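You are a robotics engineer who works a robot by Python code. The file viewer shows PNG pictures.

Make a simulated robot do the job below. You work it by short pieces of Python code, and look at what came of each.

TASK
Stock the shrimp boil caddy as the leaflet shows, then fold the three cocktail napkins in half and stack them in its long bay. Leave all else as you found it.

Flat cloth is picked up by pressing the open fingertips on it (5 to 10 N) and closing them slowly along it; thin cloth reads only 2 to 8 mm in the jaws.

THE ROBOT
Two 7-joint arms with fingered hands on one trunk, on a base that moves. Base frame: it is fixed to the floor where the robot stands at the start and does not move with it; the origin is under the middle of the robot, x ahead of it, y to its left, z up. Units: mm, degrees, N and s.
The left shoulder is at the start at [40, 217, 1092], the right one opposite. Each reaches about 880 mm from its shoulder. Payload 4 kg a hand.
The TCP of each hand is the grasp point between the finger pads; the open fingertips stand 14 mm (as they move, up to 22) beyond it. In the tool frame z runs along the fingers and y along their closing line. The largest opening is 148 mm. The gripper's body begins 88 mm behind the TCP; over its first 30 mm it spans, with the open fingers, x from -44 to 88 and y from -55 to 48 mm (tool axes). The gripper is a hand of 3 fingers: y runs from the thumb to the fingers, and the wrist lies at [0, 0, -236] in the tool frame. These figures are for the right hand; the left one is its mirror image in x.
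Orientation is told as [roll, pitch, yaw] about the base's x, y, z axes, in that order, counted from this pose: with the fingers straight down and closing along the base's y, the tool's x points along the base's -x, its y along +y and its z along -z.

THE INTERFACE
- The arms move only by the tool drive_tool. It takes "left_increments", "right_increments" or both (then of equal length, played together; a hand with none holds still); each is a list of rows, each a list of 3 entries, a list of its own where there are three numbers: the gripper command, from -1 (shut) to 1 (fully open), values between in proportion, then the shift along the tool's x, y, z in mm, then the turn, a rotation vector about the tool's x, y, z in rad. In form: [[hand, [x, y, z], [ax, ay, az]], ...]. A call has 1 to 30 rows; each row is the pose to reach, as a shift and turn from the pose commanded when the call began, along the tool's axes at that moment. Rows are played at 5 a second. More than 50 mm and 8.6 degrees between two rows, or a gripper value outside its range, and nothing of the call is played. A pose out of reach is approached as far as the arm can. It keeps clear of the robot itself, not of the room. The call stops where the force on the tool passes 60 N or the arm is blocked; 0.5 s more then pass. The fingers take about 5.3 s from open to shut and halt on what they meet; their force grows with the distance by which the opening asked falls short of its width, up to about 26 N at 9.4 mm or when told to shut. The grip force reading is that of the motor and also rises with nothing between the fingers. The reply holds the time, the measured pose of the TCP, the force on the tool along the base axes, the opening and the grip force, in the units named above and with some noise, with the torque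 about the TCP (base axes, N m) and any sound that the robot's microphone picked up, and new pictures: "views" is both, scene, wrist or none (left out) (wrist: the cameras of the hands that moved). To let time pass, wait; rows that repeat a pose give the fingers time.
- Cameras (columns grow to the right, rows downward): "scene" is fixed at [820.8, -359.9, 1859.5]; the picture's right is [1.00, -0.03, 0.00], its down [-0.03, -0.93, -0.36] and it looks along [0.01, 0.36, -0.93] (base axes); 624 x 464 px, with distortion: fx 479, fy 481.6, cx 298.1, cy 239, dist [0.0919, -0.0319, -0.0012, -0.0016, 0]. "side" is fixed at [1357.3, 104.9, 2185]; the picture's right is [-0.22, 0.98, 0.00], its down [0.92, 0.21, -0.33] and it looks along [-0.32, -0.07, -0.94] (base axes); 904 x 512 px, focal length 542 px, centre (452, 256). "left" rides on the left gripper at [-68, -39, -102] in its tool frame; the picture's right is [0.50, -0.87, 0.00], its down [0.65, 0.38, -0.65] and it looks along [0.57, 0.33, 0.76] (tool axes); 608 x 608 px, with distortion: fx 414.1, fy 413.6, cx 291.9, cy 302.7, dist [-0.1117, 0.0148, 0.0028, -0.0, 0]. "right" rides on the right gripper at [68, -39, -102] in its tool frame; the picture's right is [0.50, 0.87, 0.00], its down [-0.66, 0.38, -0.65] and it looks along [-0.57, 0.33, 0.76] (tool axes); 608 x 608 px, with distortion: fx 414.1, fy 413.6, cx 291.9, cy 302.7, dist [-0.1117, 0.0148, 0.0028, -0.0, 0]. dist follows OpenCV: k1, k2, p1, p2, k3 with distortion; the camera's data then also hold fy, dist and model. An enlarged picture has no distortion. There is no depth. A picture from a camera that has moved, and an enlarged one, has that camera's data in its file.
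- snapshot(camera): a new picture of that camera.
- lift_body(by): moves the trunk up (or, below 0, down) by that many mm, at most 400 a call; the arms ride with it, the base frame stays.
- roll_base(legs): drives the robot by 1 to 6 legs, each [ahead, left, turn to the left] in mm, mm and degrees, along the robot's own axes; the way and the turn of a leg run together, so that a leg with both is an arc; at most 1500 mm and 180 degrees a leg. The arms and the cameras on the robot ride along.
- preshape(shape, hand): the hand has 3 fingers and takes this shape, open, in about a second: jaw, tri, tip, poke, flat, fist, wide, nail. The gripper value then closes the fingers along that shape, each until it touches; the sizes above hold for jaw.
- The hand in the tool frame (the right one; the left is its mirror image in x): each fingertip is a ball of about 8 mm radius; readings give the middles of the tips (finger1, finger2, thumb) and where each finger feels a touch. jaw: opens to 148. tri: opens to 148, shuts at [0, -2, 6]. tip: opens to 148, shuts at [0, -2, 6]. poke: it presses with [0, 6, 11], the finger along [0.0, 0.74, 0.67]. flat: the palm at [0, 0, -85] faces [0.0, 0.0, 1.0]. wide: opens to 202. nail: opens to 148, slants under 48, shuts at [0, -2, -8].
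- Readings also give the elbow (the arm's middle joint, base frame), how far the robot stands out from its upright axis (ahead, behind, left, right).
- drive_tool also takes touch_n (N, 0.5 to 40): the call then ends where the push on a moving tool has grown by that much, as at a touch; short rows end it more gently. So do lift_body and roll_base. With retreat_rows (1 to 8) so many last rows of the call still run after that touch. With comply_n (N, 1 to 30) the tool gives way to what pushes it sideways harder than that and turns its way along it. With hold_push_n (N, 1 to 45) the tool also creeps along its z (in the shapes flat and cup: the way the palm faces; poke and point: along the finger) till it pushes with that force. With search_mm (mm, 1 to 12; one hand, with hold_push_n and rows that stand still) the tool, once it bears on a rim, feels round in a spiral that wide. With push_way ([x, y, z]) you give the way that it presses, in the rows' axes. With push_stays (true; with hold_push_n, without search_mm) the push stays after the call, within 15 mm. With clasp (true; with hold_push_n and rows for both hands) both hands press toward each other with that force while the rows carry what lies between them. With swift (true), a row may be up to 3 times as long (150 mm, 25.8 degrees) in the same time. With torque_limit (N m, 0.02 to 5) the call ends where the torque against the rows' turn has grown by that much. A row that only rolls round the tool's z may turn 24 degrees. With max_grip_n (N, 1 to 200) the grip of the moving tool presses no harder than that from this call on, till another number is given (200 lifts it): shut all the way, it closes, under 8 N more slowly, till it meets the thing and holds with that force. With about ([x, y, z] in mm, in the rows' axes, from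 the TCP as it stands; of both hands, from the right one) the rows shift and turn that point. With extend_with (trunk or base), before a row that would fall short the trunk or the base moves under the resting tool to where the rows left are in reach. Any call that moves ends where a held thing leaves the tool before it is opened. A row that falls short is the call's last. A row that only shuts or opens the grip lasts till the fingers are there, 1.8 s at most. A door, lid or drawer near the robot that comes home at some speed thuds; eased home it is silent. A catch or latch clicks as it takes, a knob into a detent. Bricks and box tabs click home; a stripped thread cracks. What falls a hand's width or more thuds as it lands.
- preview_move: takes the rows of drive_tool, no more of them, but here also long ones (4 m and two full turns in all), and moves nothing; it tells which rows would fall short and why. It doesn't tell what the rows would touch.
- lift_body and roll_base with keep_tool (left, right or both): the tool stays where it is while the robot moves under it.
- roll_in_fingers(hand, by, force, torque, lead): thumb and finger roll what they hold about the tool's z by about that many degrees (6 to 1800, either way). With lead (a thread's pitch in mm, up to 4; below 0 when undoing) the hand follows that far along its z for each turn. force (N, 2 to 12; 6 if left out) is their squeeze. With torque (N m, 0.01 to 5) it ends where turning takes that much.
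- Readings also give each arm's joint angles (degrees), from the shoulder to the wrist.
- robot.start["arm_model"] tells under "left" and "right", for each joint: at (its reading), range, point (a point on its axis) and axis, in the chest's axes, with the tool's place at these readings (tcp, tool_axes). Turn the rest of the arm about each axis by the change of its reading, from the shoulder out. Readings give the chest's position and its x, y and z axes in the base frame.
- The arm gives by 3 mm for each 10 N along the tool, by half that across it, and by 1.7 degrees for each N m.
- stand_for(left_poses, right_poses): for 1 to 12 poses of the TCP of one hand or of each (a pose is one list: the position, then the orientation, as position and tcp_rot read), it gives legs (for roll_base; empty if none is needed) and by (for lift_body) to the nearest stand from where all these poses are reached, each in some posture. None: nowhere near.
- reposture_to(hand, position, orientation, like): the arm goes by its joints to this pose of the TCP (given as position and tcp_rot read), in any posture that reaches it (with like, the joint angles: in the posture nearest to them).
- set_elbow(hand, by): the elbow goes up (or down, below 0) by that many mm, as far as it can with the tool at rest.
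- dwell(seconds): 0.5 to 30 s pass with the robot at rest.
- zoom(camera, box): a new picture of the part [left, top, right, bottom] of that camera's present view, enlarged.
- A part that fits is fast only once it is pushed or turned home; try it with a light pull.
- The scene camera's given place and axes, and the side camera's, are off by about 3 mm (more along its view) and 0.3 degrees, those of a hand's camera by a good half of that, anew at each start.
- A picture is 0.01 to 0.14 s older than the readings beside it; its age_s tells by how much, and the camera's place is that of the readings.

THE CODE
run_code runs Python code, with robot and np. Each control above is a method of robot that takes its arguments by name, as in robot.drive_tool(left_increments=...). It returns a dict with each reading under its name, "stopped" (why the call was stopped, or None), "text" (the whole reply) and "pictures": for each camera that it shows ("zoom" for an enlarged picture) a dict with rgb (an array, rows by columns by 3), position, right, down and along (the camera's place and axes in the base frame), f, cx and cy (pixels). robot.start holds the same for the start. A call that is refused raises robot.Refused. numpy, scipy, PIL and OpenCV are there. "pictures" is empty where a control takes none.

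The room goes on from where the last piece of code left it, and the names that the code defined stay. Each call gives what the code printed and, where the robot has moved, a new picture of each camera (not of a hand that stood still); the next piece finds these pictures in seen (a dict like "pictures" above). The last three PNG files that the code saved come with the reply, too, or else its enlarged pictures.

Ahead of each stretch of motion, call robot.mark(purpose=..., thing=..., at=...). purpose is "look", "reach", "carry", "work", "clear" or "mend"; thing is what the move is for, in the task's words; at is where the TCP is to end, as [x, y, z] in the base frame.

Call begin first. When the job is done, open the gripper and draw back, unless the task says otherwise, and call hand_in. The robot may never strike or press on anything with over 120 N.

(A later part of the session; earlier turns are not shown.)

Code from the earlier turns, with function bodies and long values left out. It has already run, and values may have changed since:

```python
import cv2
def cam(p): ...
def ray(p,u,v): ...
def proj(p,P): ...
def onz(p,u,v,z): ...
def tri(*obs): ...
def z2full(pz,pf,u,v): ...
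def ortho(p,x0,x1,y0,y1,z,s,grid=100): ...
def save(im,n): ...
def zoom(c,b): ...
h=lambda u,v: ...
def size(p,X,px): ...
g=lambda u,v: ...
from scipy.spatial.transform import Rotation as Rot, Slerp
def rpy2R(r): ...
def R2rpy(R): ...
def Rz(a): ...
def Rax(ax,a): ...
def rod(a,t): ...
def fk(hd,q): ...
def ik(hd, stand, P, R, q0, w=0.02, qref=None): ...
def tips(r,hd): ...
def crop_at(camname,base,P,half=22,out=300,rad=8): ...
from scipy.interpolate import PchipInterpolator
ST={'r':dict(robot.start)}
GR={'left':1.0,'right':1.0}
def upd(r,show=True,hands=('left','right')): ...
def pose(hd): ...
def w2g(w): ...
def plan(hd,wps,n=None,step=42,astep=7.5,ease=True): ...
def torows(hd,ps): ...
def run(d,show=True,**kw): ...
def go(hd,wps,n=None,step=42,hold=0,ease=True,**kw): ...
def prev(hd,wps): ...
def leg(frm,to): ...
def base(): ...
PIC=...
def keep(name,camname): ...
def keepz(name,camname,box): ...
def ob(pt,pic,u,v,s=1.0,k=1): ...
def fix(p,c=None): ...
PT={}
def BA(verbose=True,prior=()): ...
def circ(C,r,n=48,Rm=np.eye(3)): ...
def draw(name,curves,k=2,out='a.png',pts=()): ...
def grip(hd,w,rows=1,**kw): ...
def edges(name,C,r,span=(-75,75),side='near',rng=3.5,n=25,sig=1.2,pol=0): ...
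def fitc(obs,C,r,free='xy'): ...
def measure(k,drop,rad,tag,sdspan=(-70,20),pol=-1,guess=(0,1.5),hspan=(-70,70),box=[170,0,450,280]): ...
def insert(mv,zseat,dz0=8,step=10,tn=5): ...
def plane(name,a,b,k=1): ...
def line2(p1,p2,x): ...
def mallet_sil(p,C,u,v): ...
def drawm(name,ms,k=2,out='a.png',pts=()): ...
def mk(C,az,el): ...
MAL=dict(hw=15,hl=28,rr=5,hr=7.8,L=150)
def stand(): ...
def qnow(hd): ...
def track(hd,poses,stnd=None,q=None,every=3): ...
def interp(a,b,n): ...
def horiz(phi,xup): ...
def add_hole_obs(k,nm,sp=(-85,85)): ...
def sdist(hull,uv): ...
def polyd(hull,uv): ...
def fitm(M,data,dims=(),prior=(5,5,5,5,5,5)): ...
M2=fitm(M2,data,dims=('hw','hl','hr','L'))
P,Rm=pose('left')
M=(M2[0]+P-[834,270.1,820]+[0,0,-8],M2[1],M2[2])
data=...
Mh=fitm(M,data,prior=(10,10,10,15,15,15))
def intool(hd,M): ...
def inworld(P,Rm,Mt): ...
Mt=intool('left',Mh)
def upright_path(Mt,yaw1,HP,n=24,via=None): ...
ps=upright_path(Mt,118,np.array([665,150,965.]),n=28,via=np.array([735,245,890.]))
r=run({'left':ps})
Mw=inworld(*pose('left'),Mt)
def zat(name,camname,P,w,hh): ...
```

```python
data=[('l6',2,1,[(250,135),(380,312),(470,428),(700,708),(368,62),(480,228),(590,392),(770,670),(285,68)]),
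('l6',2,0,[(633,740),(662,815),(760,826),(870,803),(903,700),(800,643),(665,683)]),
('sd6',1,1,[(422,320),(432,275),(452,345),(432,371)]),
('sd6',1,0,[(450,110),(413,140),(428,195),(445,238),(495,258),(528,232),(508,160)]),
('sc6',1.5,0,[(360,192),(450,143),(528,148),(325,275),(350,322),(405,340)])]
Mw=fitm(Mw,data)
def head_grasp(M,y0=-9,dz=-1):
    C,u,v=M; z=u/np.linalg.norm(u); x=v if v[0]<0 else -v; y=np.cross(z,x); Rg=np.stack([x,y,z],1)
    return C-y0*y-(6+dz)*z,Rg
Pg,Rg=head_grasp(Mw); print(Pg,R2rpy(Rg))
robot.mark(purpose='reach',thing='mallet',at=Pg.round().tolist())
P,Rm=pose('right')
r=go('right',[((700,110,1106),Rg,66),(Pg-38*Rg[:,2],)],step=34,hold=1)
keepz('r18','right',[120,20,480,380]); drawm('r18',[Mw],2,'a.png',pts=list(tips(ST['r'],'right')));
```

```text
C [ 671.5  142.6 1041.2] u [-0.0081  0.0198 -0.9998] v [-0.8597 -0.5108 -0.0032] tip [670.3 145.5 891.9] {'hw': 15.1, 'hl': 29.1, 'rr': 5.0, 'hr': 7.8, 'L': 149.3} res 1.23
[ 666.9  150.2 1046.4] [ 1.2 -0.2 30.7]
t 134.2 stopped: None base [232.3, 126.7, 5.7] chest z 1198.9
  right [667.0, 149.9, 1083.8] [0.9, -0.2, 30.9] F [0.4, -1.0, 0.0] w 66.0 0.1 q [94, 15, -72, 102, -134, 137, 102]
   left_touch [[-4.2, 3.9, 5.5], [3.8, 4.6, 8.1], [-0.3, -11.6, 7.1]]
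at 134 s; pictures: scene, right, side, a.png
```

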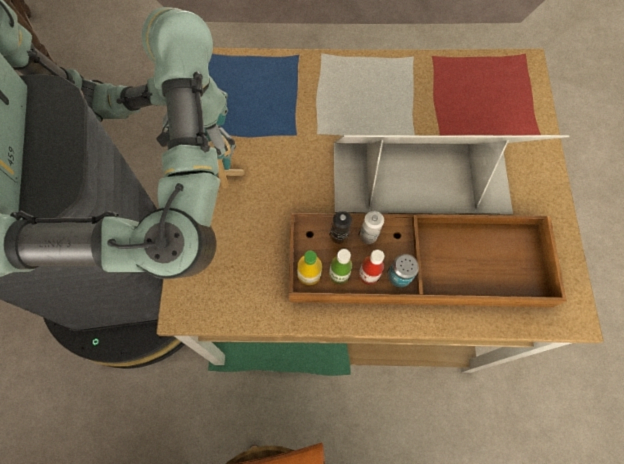

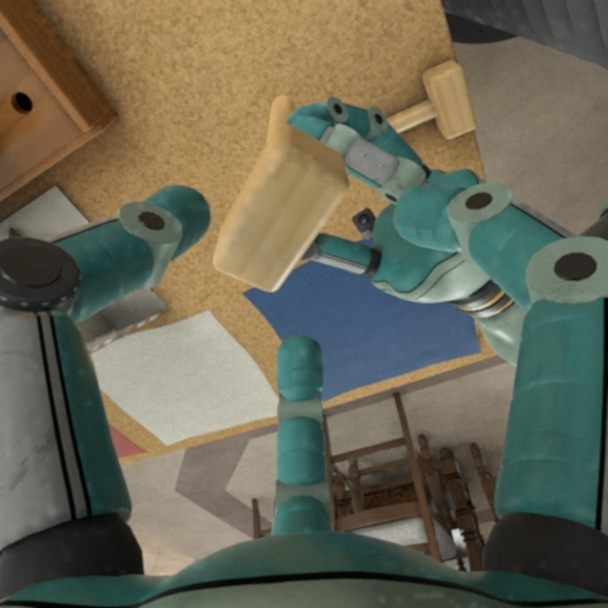

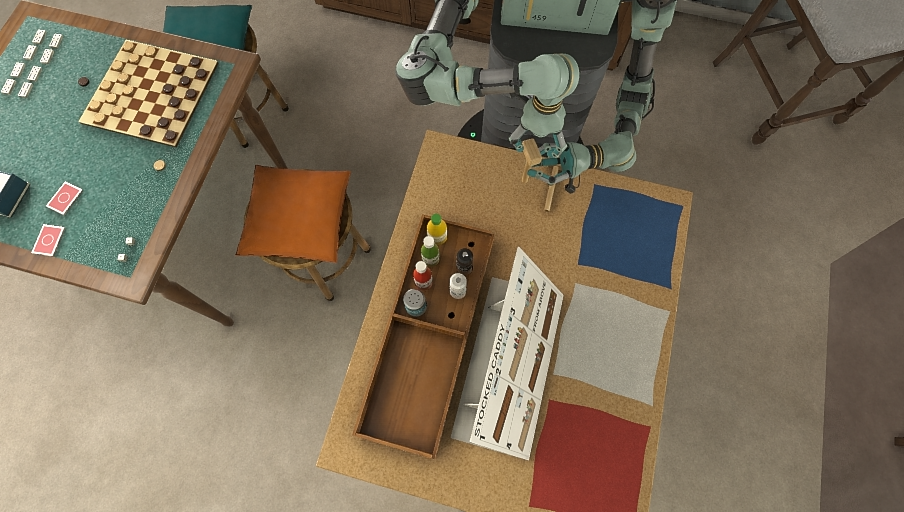

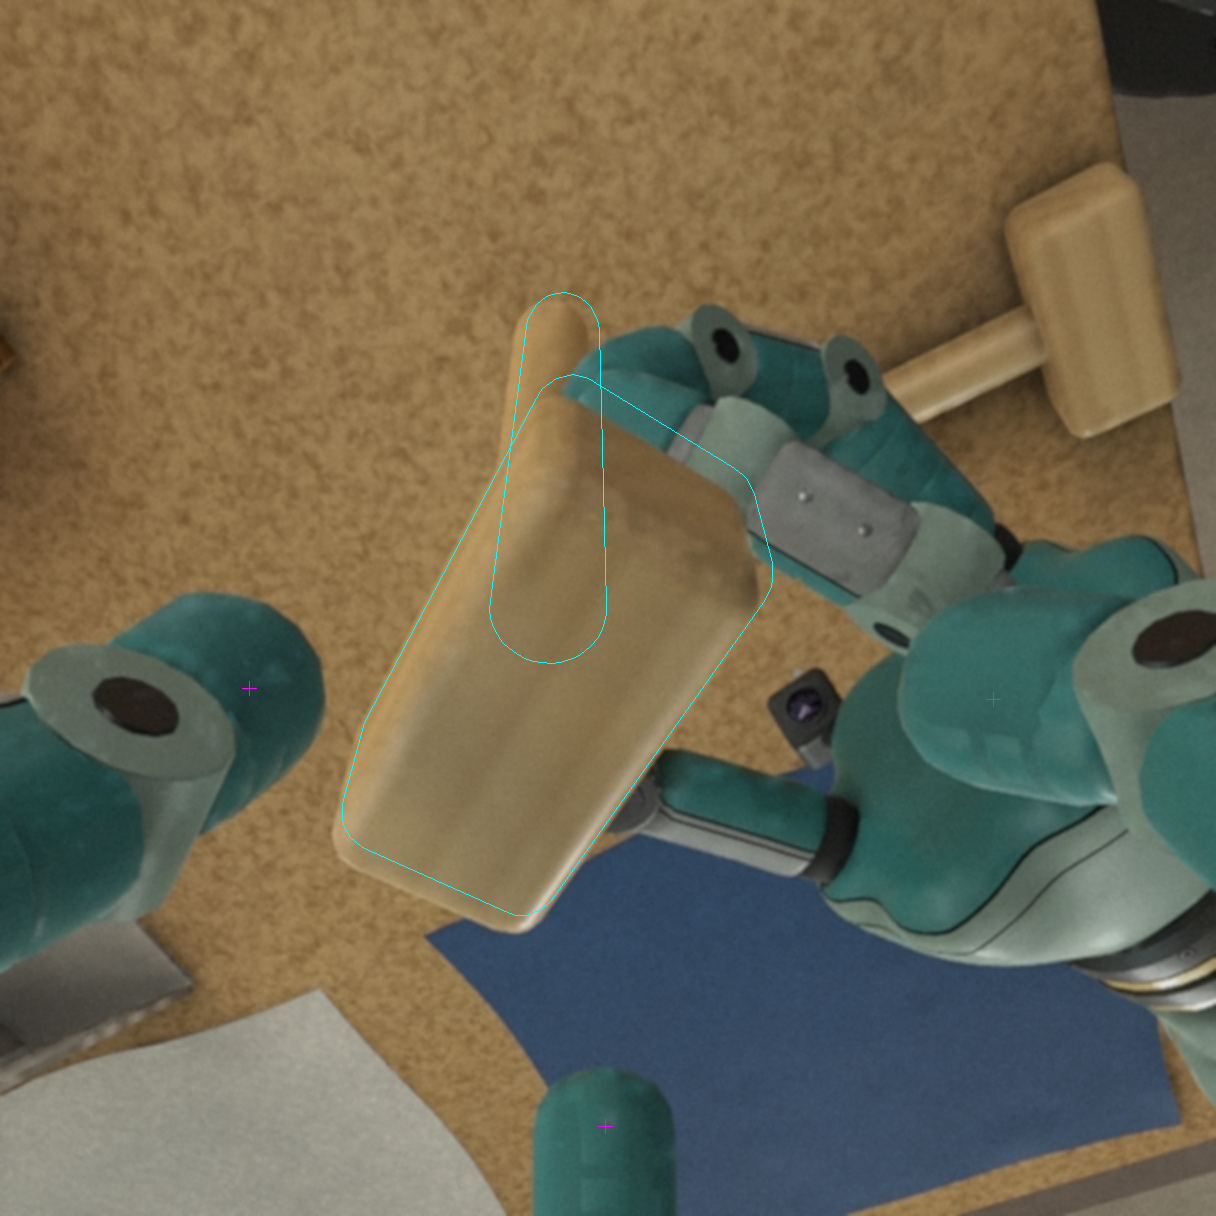

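```python
d18=[('r18',2,0,[(335,820),(362,722),(440,575),(480,505),(420,898),(480,924),(580,858),(700,688),(755,555),(700,475),(620,427)]),('r18',2,1,[(513,340),(503,440),(552,297),(588,335)])]
Mw=fitm(Mw,d18+d18+data[2:4])
Pg,Rg=head_grasp(Mw); print(Pg,R2rpy(Rg))
r=go('right',[(Pg-20*Rg[:,2],Rg),(Pg,)],step=16,hold=1)
keepz('r19','right',[120,60,480,420]); drawm('r19',[Mw],2,'a.png',pts=list(tips(ST['r'],'right')));
print(intool('right',Mw))
```

```text
C [ 673.4  143.1 1043.5] u [-0.0071  0.0115 -0.9999] v [-0.8581 -0.5134  0.0002] tip [672.4 144.8 894.2] {'hw': 15.1, 'hl': 29.1, 'rr': 5.0, 'hr': 7.8, 'L': 149.3} res 0.93
[ 668.8  150.8 1048.6] [ 0.8  0.  30.9]
t 135.5 stopped: None base [232.3, 126.7, 5.7] chest z 1198.9
  right [668.3, 150.4, 1048.6] [0.8, -0.1, 30.8] F [0.2, -0.7, 0.4] w 66.0 0.0 q [90, 16, -73, 104, -136, 134, 104]
   left_touch [None, [5.0, 4.1, 8.7], [0.2, -11.9, 6.8]]
(array([-0.7, -8.9,  5. ]), array([ 0., -0.,  1.]), array([ 1., -0., -0.]))
at 135 s; pictures: scene, right, side, a.png
```

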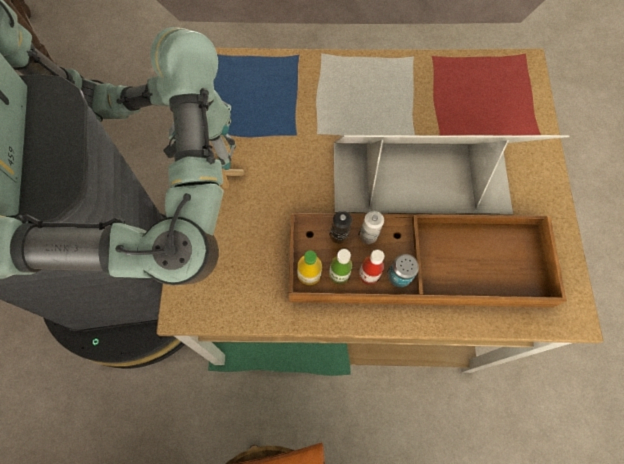

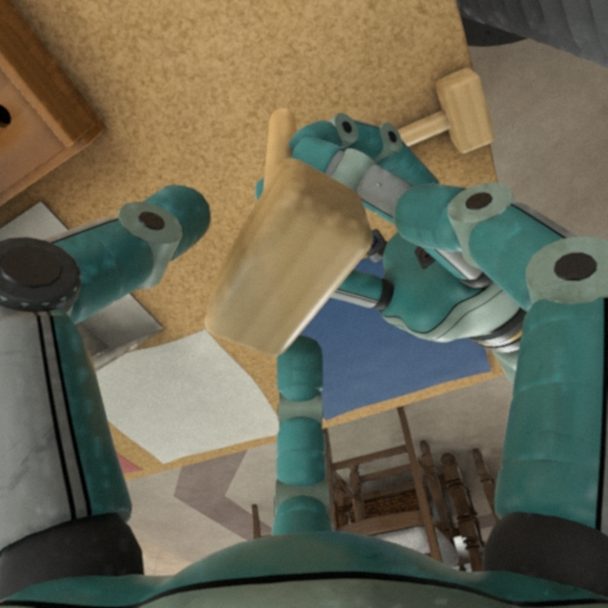

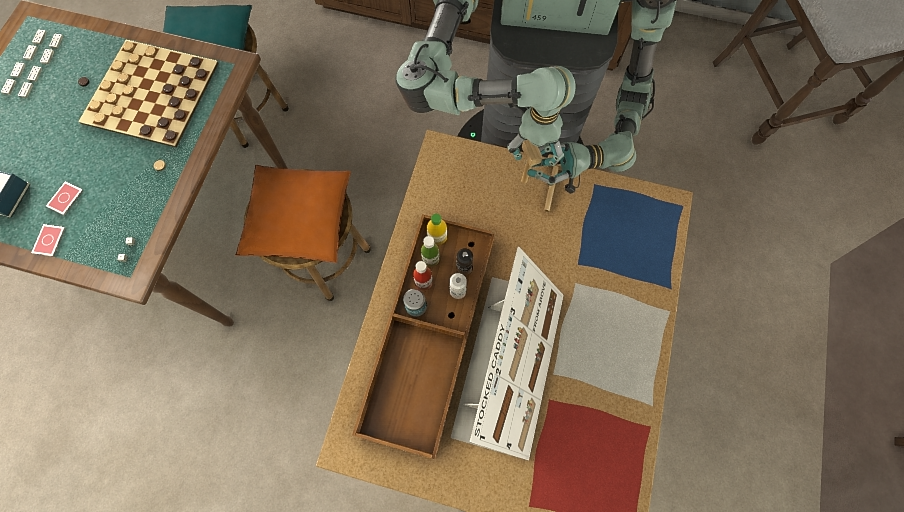

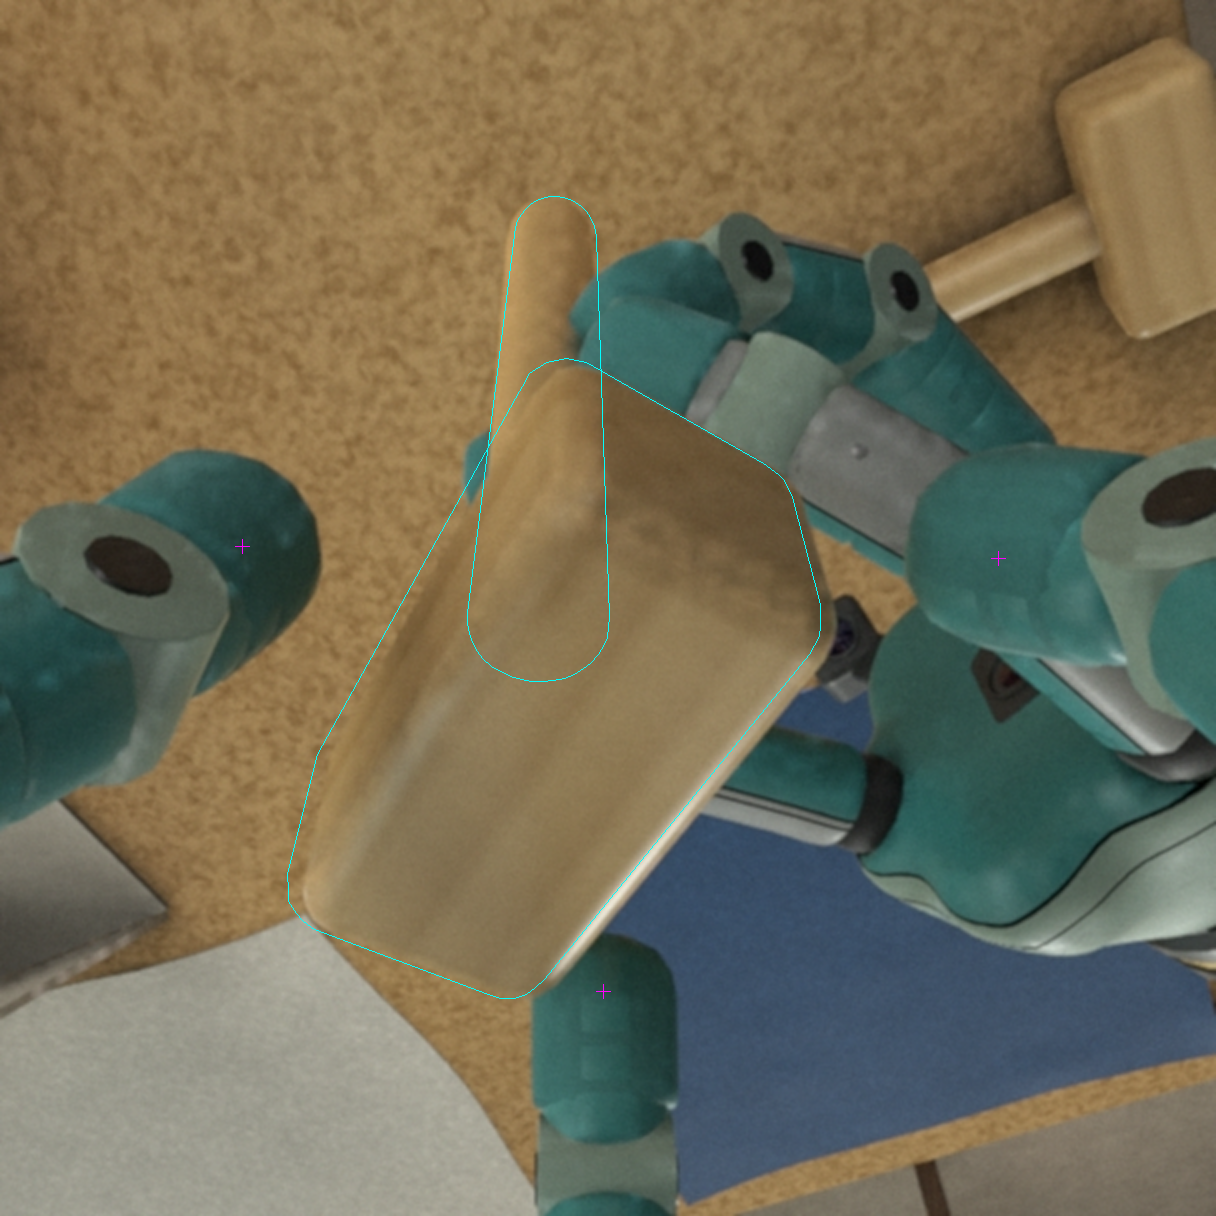

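```python
r=grip('right',35,2); print(r['left_grip_width'],r['left_gripper_force'],r['left_force'])
keepz('r20','right',[120,60,480,420]); drawm('r20',[Mw],1.5,'a.png',pts=list(tips(ST['r'],'right')));
```

```text
t 136.9 stopped: None base [232.3, 126.7, 5.7] chest z 1198.9
  right [668.5, 150.7, 1048.4] [0.8, -0.2, 30.9] F [0.3, -0.8, 0.5] w 36.3 8.0 q [90, 16, -73, 104, -136, 134, 104]
   left_touch [[-5.3, 3.3, 6.9], [4.1, 3.6, 7.7], [0.3, -12.1, 7.0]]
   right_touch [[11.0, 6.0, 0.6], [-9.3, 6.0, 1.2], [-0.5, -24.2, 6.2]]
  tips [[11.3, 11.6, 1.0], [-9.1, 12.0, 0.9], [0.2, -28.3, 5.7]]
19.6 9.8 [0.8, -1.6, 3.3]
at 137 s; pictures: scene, right, side, a.png
```

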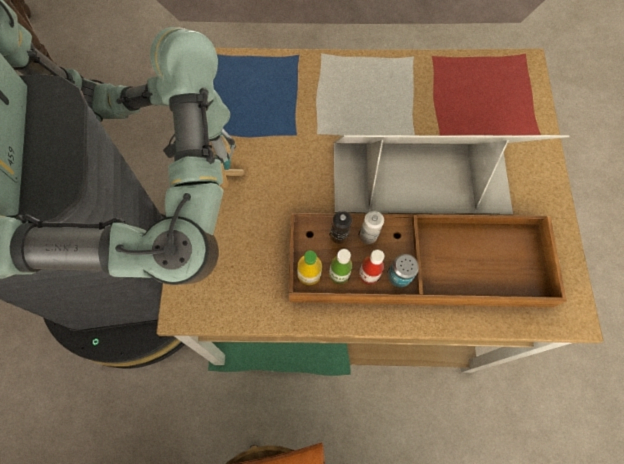

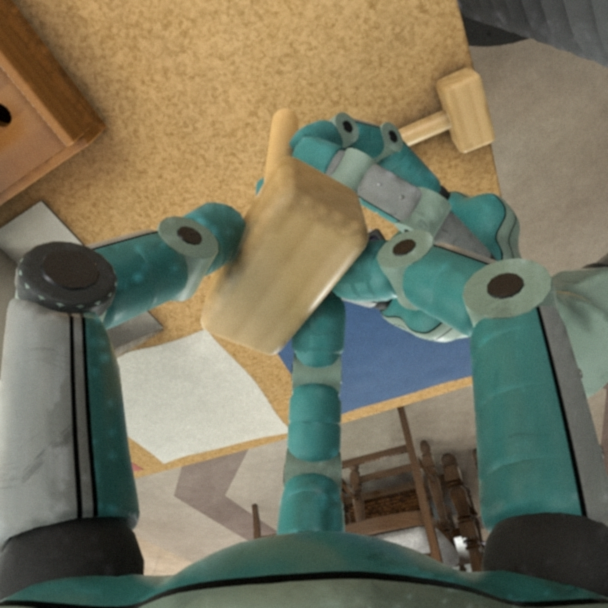

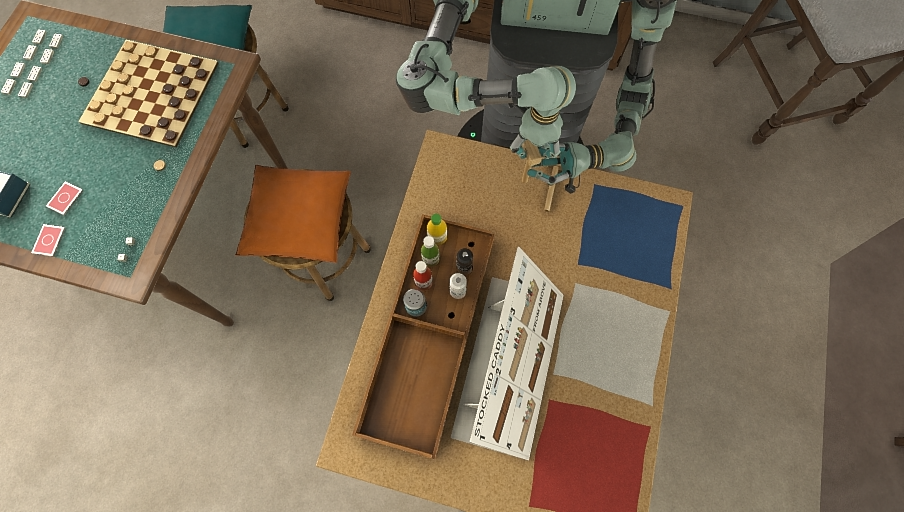

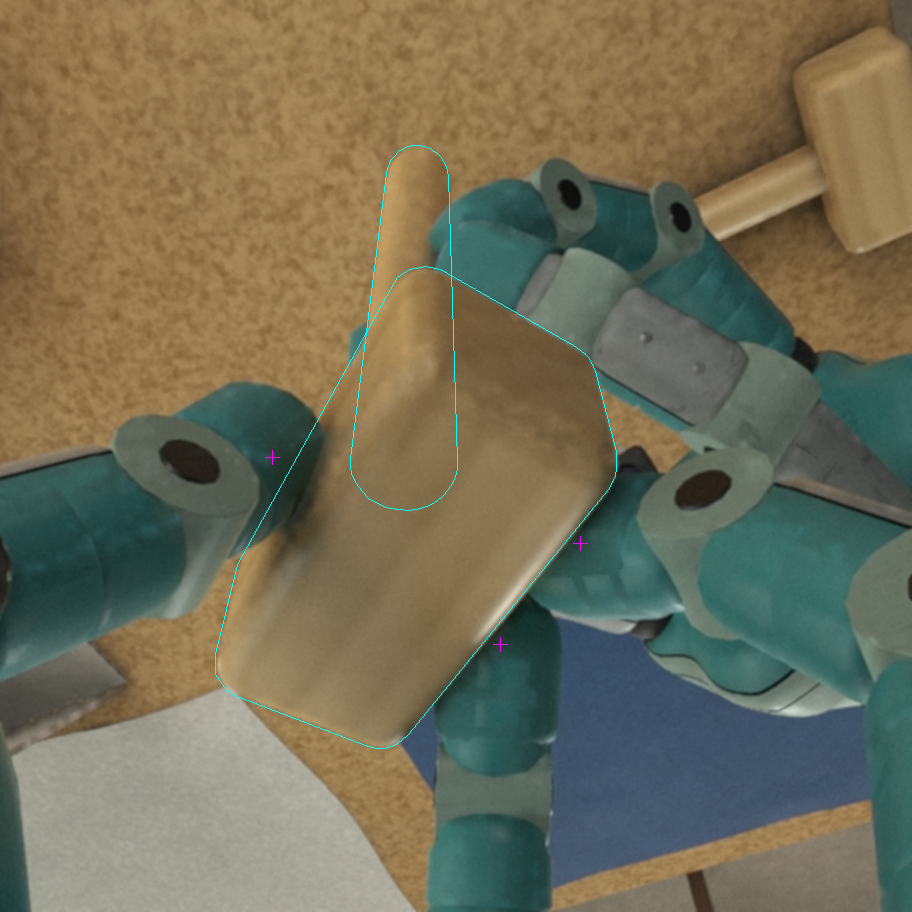

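```python
robot.mark(purpose='clear',thing='mallet',at=pose('left')[0].round().tolist())
r=grip('left',56,1); print(r['right_grip_width'],r['right_gripper_force'],r['right_fingertips'])
keepz('r21','right',[120,60,480,420]); keep('l7','left'); zat('sd7','side',Mw[0]+60*Mw[1],150,86)
drawm('r21',[Mw],2,'a.png');drawm('l7',[Mw],2,'b.png');drawm('sd7',[Mw],1.5,'c.png');
```

```text
t 138.8 stopped: None base [232.3, 126.7, 5.7] chest z 1198.9
  left [663.7, 150.6, 964.7] [179.8, 85.6, -66.1] F [0.5, -1.5, 4.0] w 56.8 0.0 q [6, 10, -12, 115, -110, 67, 12]
   right_touch [[18.0, 5.6, 4.3], [-17.1, 6.0, 3.4], [0.1, -24.0, 5.7]]
  tips [[-30.7, 17.7, 6.2], [31.2, 17.9, 6.4], [-0.3, -36.6, 7.0]]
38.6 10.5 [[18.9, 11.8, 4.4], [-17.3, 11.3, 3.9], [0.2, -28.3, 5.7]]
at 139 s; pictures: scene, left, side, a.png, b.png, c.png
```

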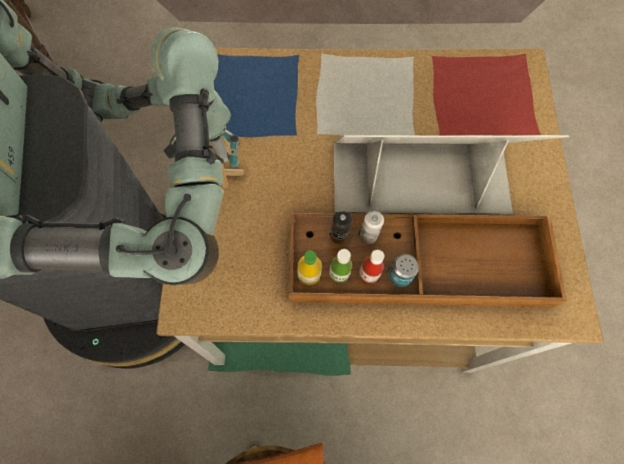

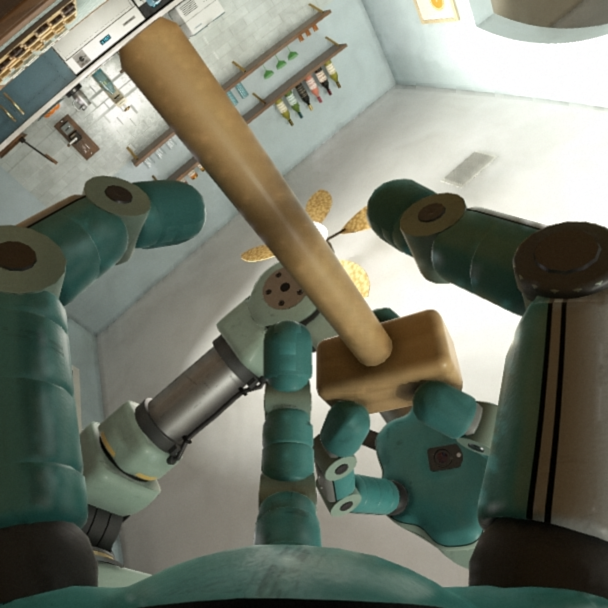

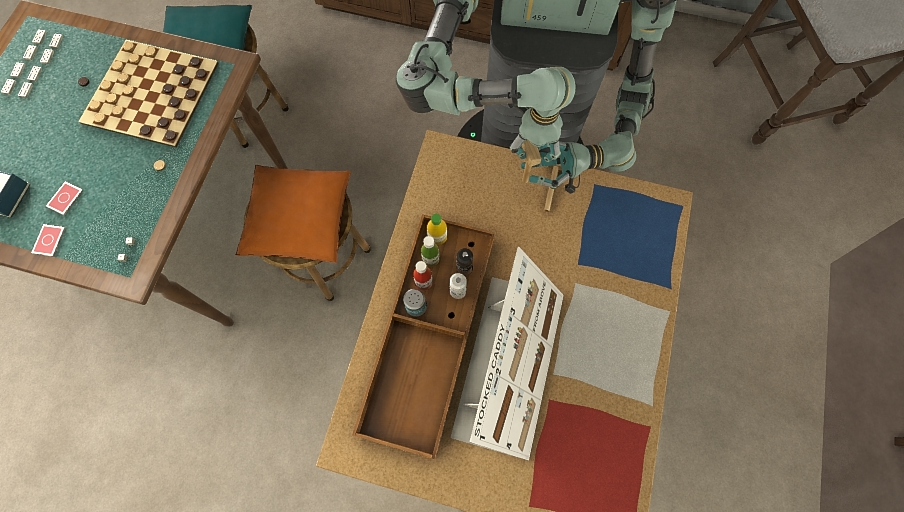

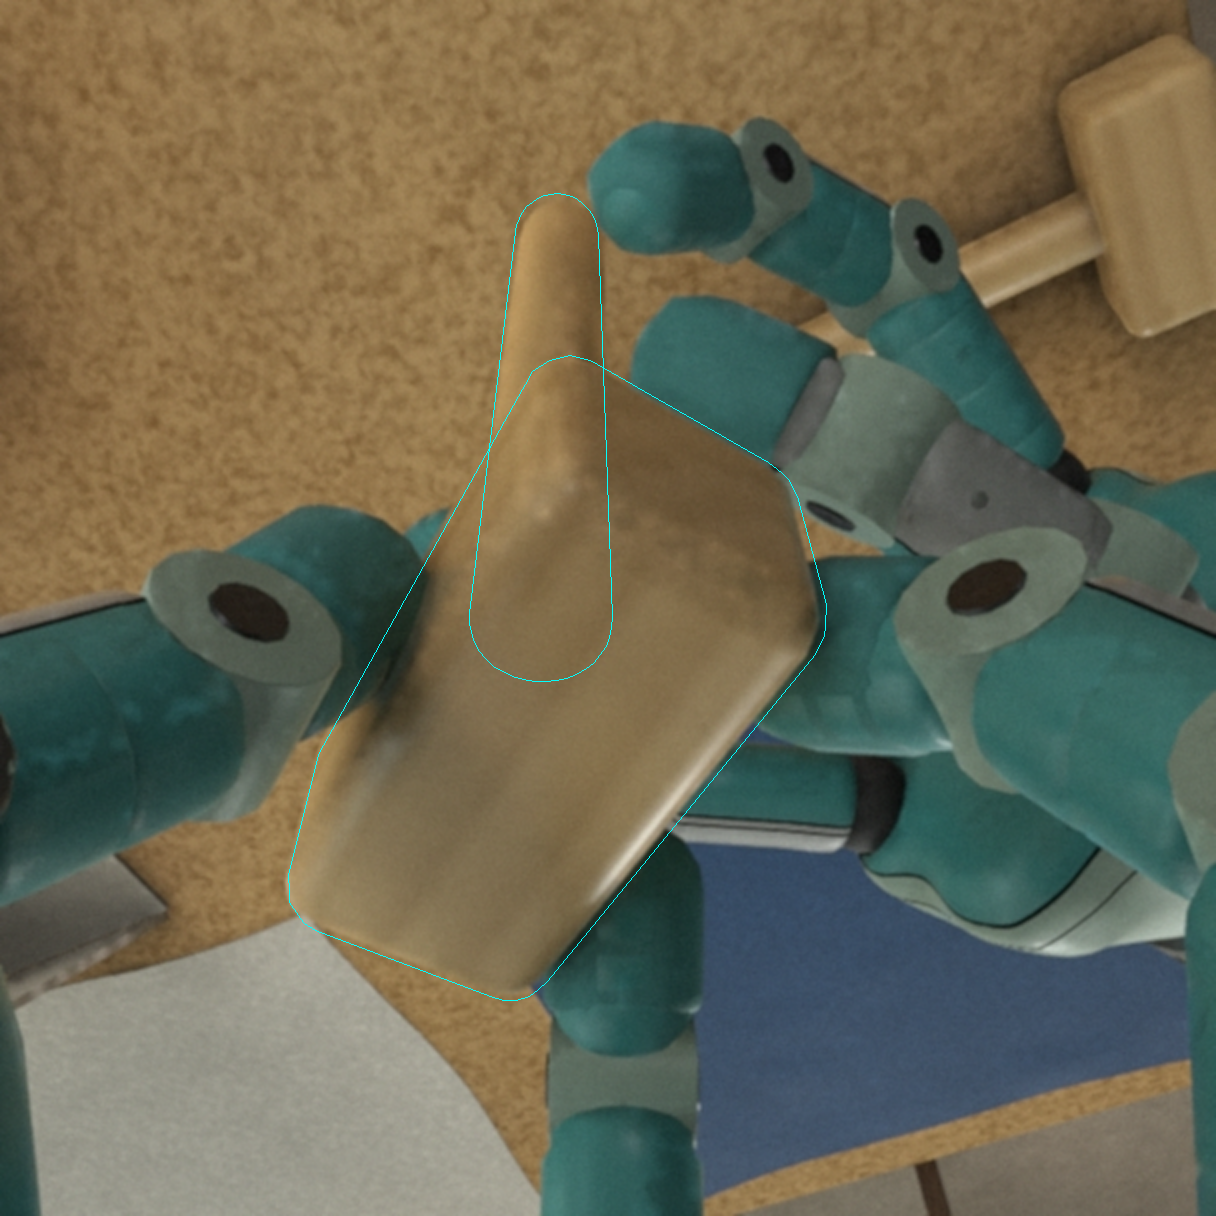

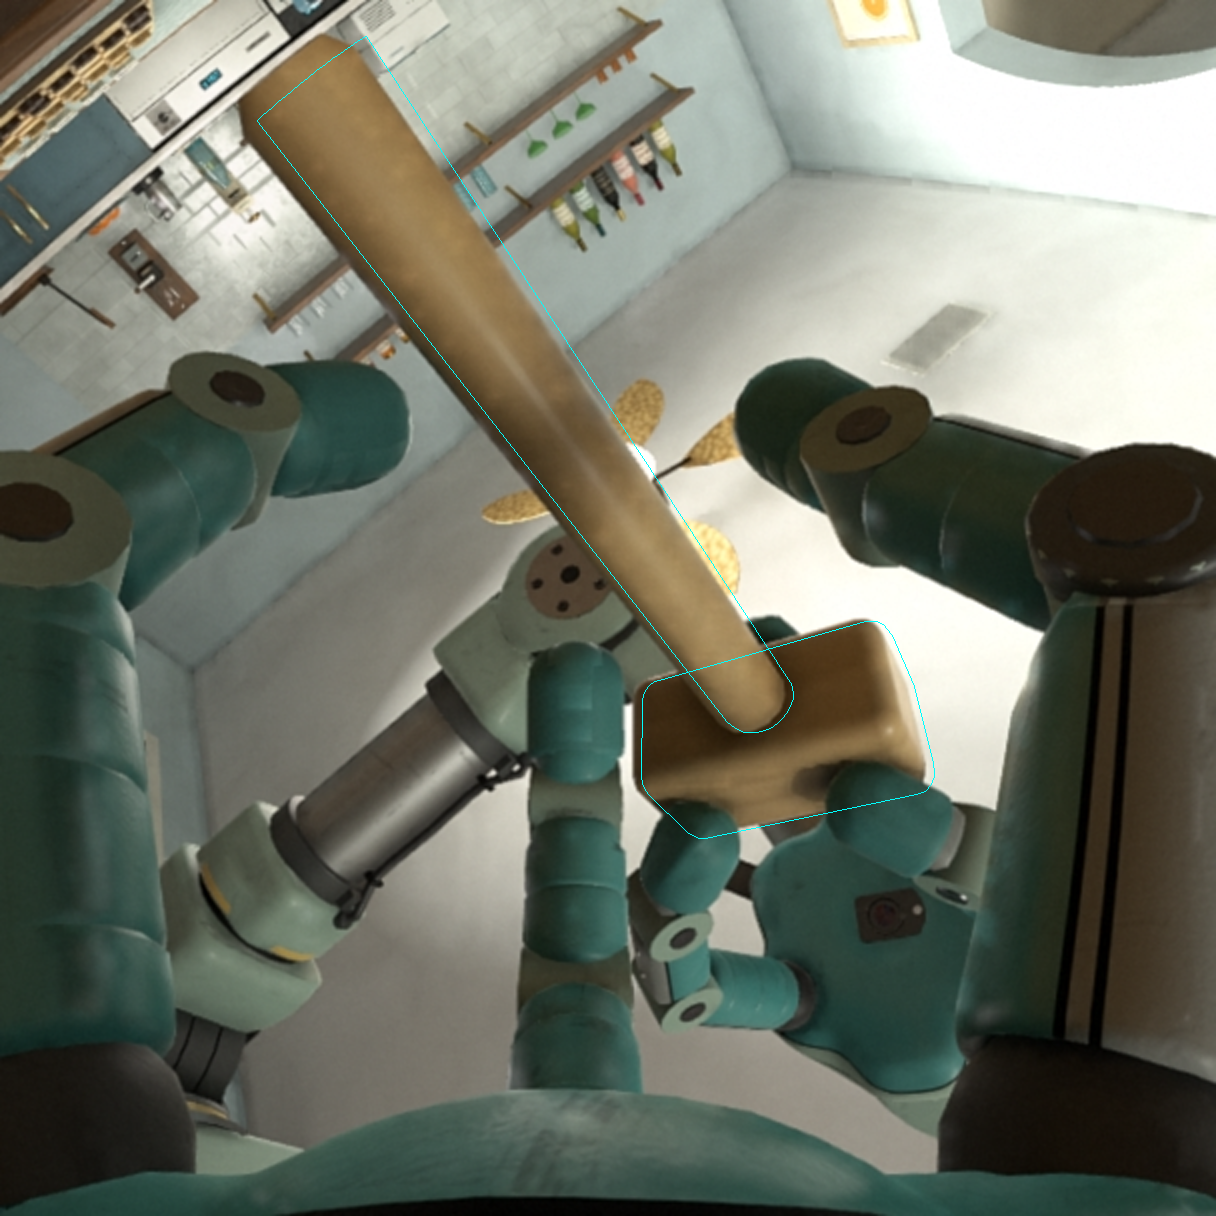

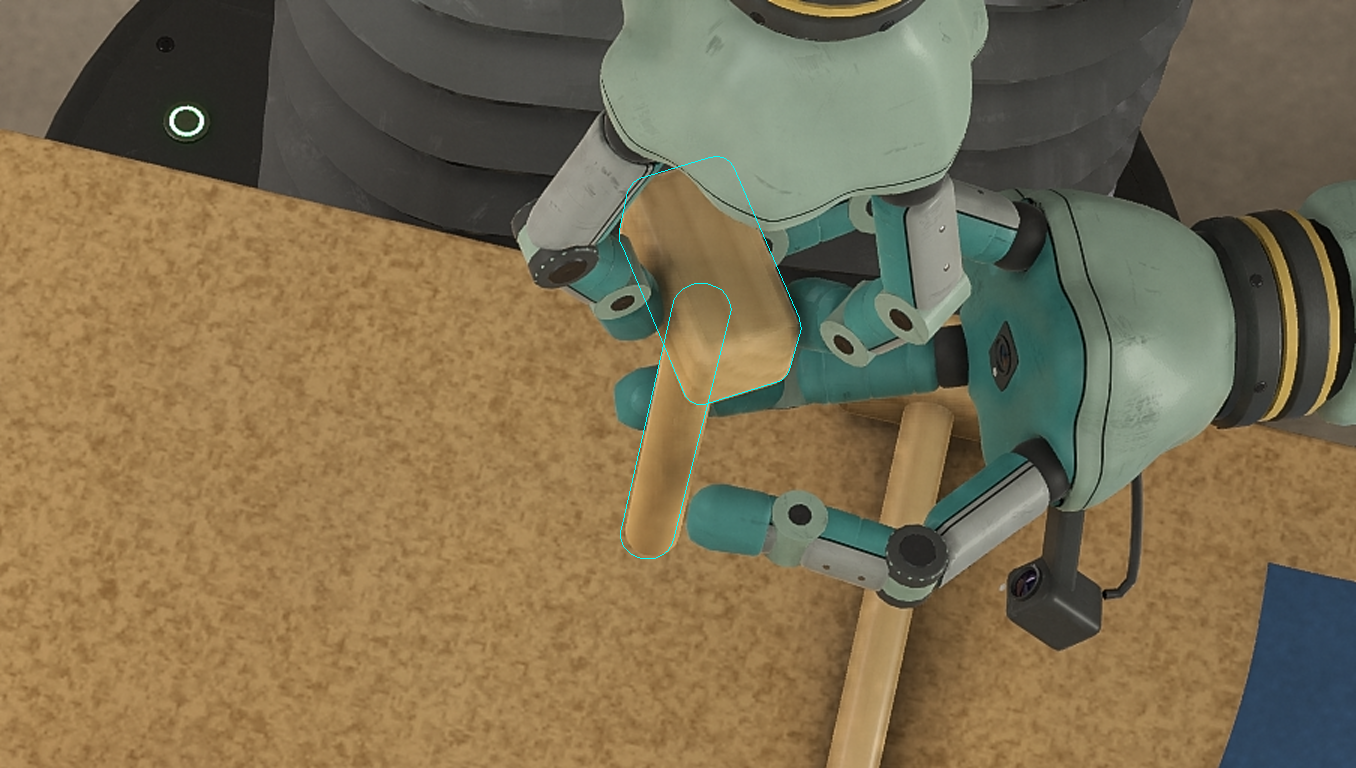

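```python
MtR=intool('right',Mw)
def place_pose(Mt,tip,az=-2.6):
    A_=np.stack([Mt[1],Mt[2],np.cross(Mt[1],Mt[2])],1); u1=np.array([0,0,-1.]); v1=-np.array([np.cos(np.radians(az)),np.sin(np.radians(az)),0])
    R1=np.stack([u1,v1,np.cross(u1,v1)],1)@A_.T
    return np.array(tip)-R1@(Mt[0]+MAL['L']*Mt[1]),R1
Ph,Rh=place_pose(MtR,[858.9,42.3,854]); print(Ph,R2rpy(Rh))
P,Rm=pose('right'); zl=pose('left')[1][:,2]
psR=plan('right',[(P+38*zl*[1,1,0],),((810,60,1042),Rh),(Ph,)],n=16,step=34)
M1=mk((553,227.7,815),-1.3,-2.6); G1=M1[0]+78*M1[1]+5.3*M1[2]; G1[2]=818.2; RG1=rpy2R([0,0,-1.3])
def back_path(Pend,Rend,n,via):
    P0,Rs=pose('left'); y0=np.degrees(np.arctan2(-Rs[0,1],Rs[1,1])); y1=np.degrees(np.arctan2(-Rend[0,1],Rend[1,1]))
    sl=Slerp([0,1],Rot.from_matrix([Rz(-y1)@Rend,Rz(-y0)@Rs])); f=PchipInterpolator([0,.5,1],np.array([P0,via,Pend]))
    t=np.arange(1,n+1)/n; a=0.12; v=1/(1-a); t=np.where(t<a,v*t*t/(2*a),np.where(t>1-a,1-v*(1-t)**2/(2*a),v*(t-a/2)))
    return [(f(x),Rz(y0+(y1-y0)*x)@sl(max(0,1-x)**1.15).as_matrix(),GR['left']) for x in t]
psL=[pose('left')+(GR['left'],)]*4+back_path(G1+[0,0,42],RG1,24,np.array([645,205,930.]))
print(max(np.degrees(Rot.from_matrix(a[1].T@b[1]).magnitude()) for a,b in zip(psL,psL[1:])))
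track('left',[p[:2] for p in psL],every=5)
robot.mark(purpose='carry',thing='mallet',at=(Ph-[0,0,45]).round().tolist())
r=run({'right':psR,'left':psL})
Mw=inworld(*pose('right'),MtR); tip=Mw[0]+MAL['L']*Mw[1]; print(tip)
zat('r22','right',tip,130,130); zat('sd8','side',tip+[0,0,30],120,68); zat('sc8','scene',tip+[0,0,30],104,78)
for nm,o,k in (('r22','a.png',1.5),('sd8','b.png',1.5),('sc8','c.png',1.5)):
    im=drawm(nm,[Mw],k,None)
    for u,v in (proj(fix(PIC[nm]),circ(PT['Hm1'],9,24))+.5)*k-.5: cv2.circle(im,(int(round(u)),int(round(v))),1,(255,0,255),-1)
    save(im,o)
```

```text
[ 859.1   51.2 1007.6] [ 0.1 -0.2 -2.7]
7.447312349084006
   0 [664. 151. 965.] [   6.   10.  -12.  114. -110.   67.   12.] 0.0 elbow [311. 408. 844.]
   5 [662. 155. 963.] [   9.   13.  -13.  113. -110.   71.   13.] 0.0 elbow [328. 429. 852.]
   10 [653. 183. 950.] [  35.   26.  -31.  101. -109.   96.    5.] 0.0 elbow [445. 514. 941.]
   15 [645. 205. 930.] [  58.   26.  -56.   92. -116.  115.  -17.] 0.0 elbow [ 528.  516. 1037.]
   20 [638. 220. 902.] [  70.   23.  -76.   97. -127.  119.  -34.] 0.0 elbow [ 564.  497. 1092.]
   25 [632. 230. 866.] [  73.   24.  -87.  111. -140.  112.  -43.] 0.0 elbow [ 566.  500. 1103.]
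   27 [631. 231. 860.] [  73.   24.  -89.  112. -142.  110.  -45.] 0.0 elbow [ 564.  502. 1101.]
t 145.2 stopped: None base [232.3, 126.7, 5.7] chest z 1199.5
  right [859.3, 50.6, 1007.0] [0.0, -0.1, -2.6] F [0.0, -0.2, 0.5] w 37.5 6.4 q [89, 19, -78, 64, -140, 124, 99]
  left [631.8, 230.7, 860.2] [0.1, -0.2, -1.1] F [0.3, 0.0, 0.3] w 56.8 0.1 q [74, 25, -89, 114, -142, 111, -43]
   right_touch [[16.8, 6.2, 3.0], [-15.3, 6.9, 3.1], [0.1, -22.6, 5.8]]
[858.8  41.4 853.4]
at 145 s; pictures: scene, right, left, side, a.png, b.png, c.png
```

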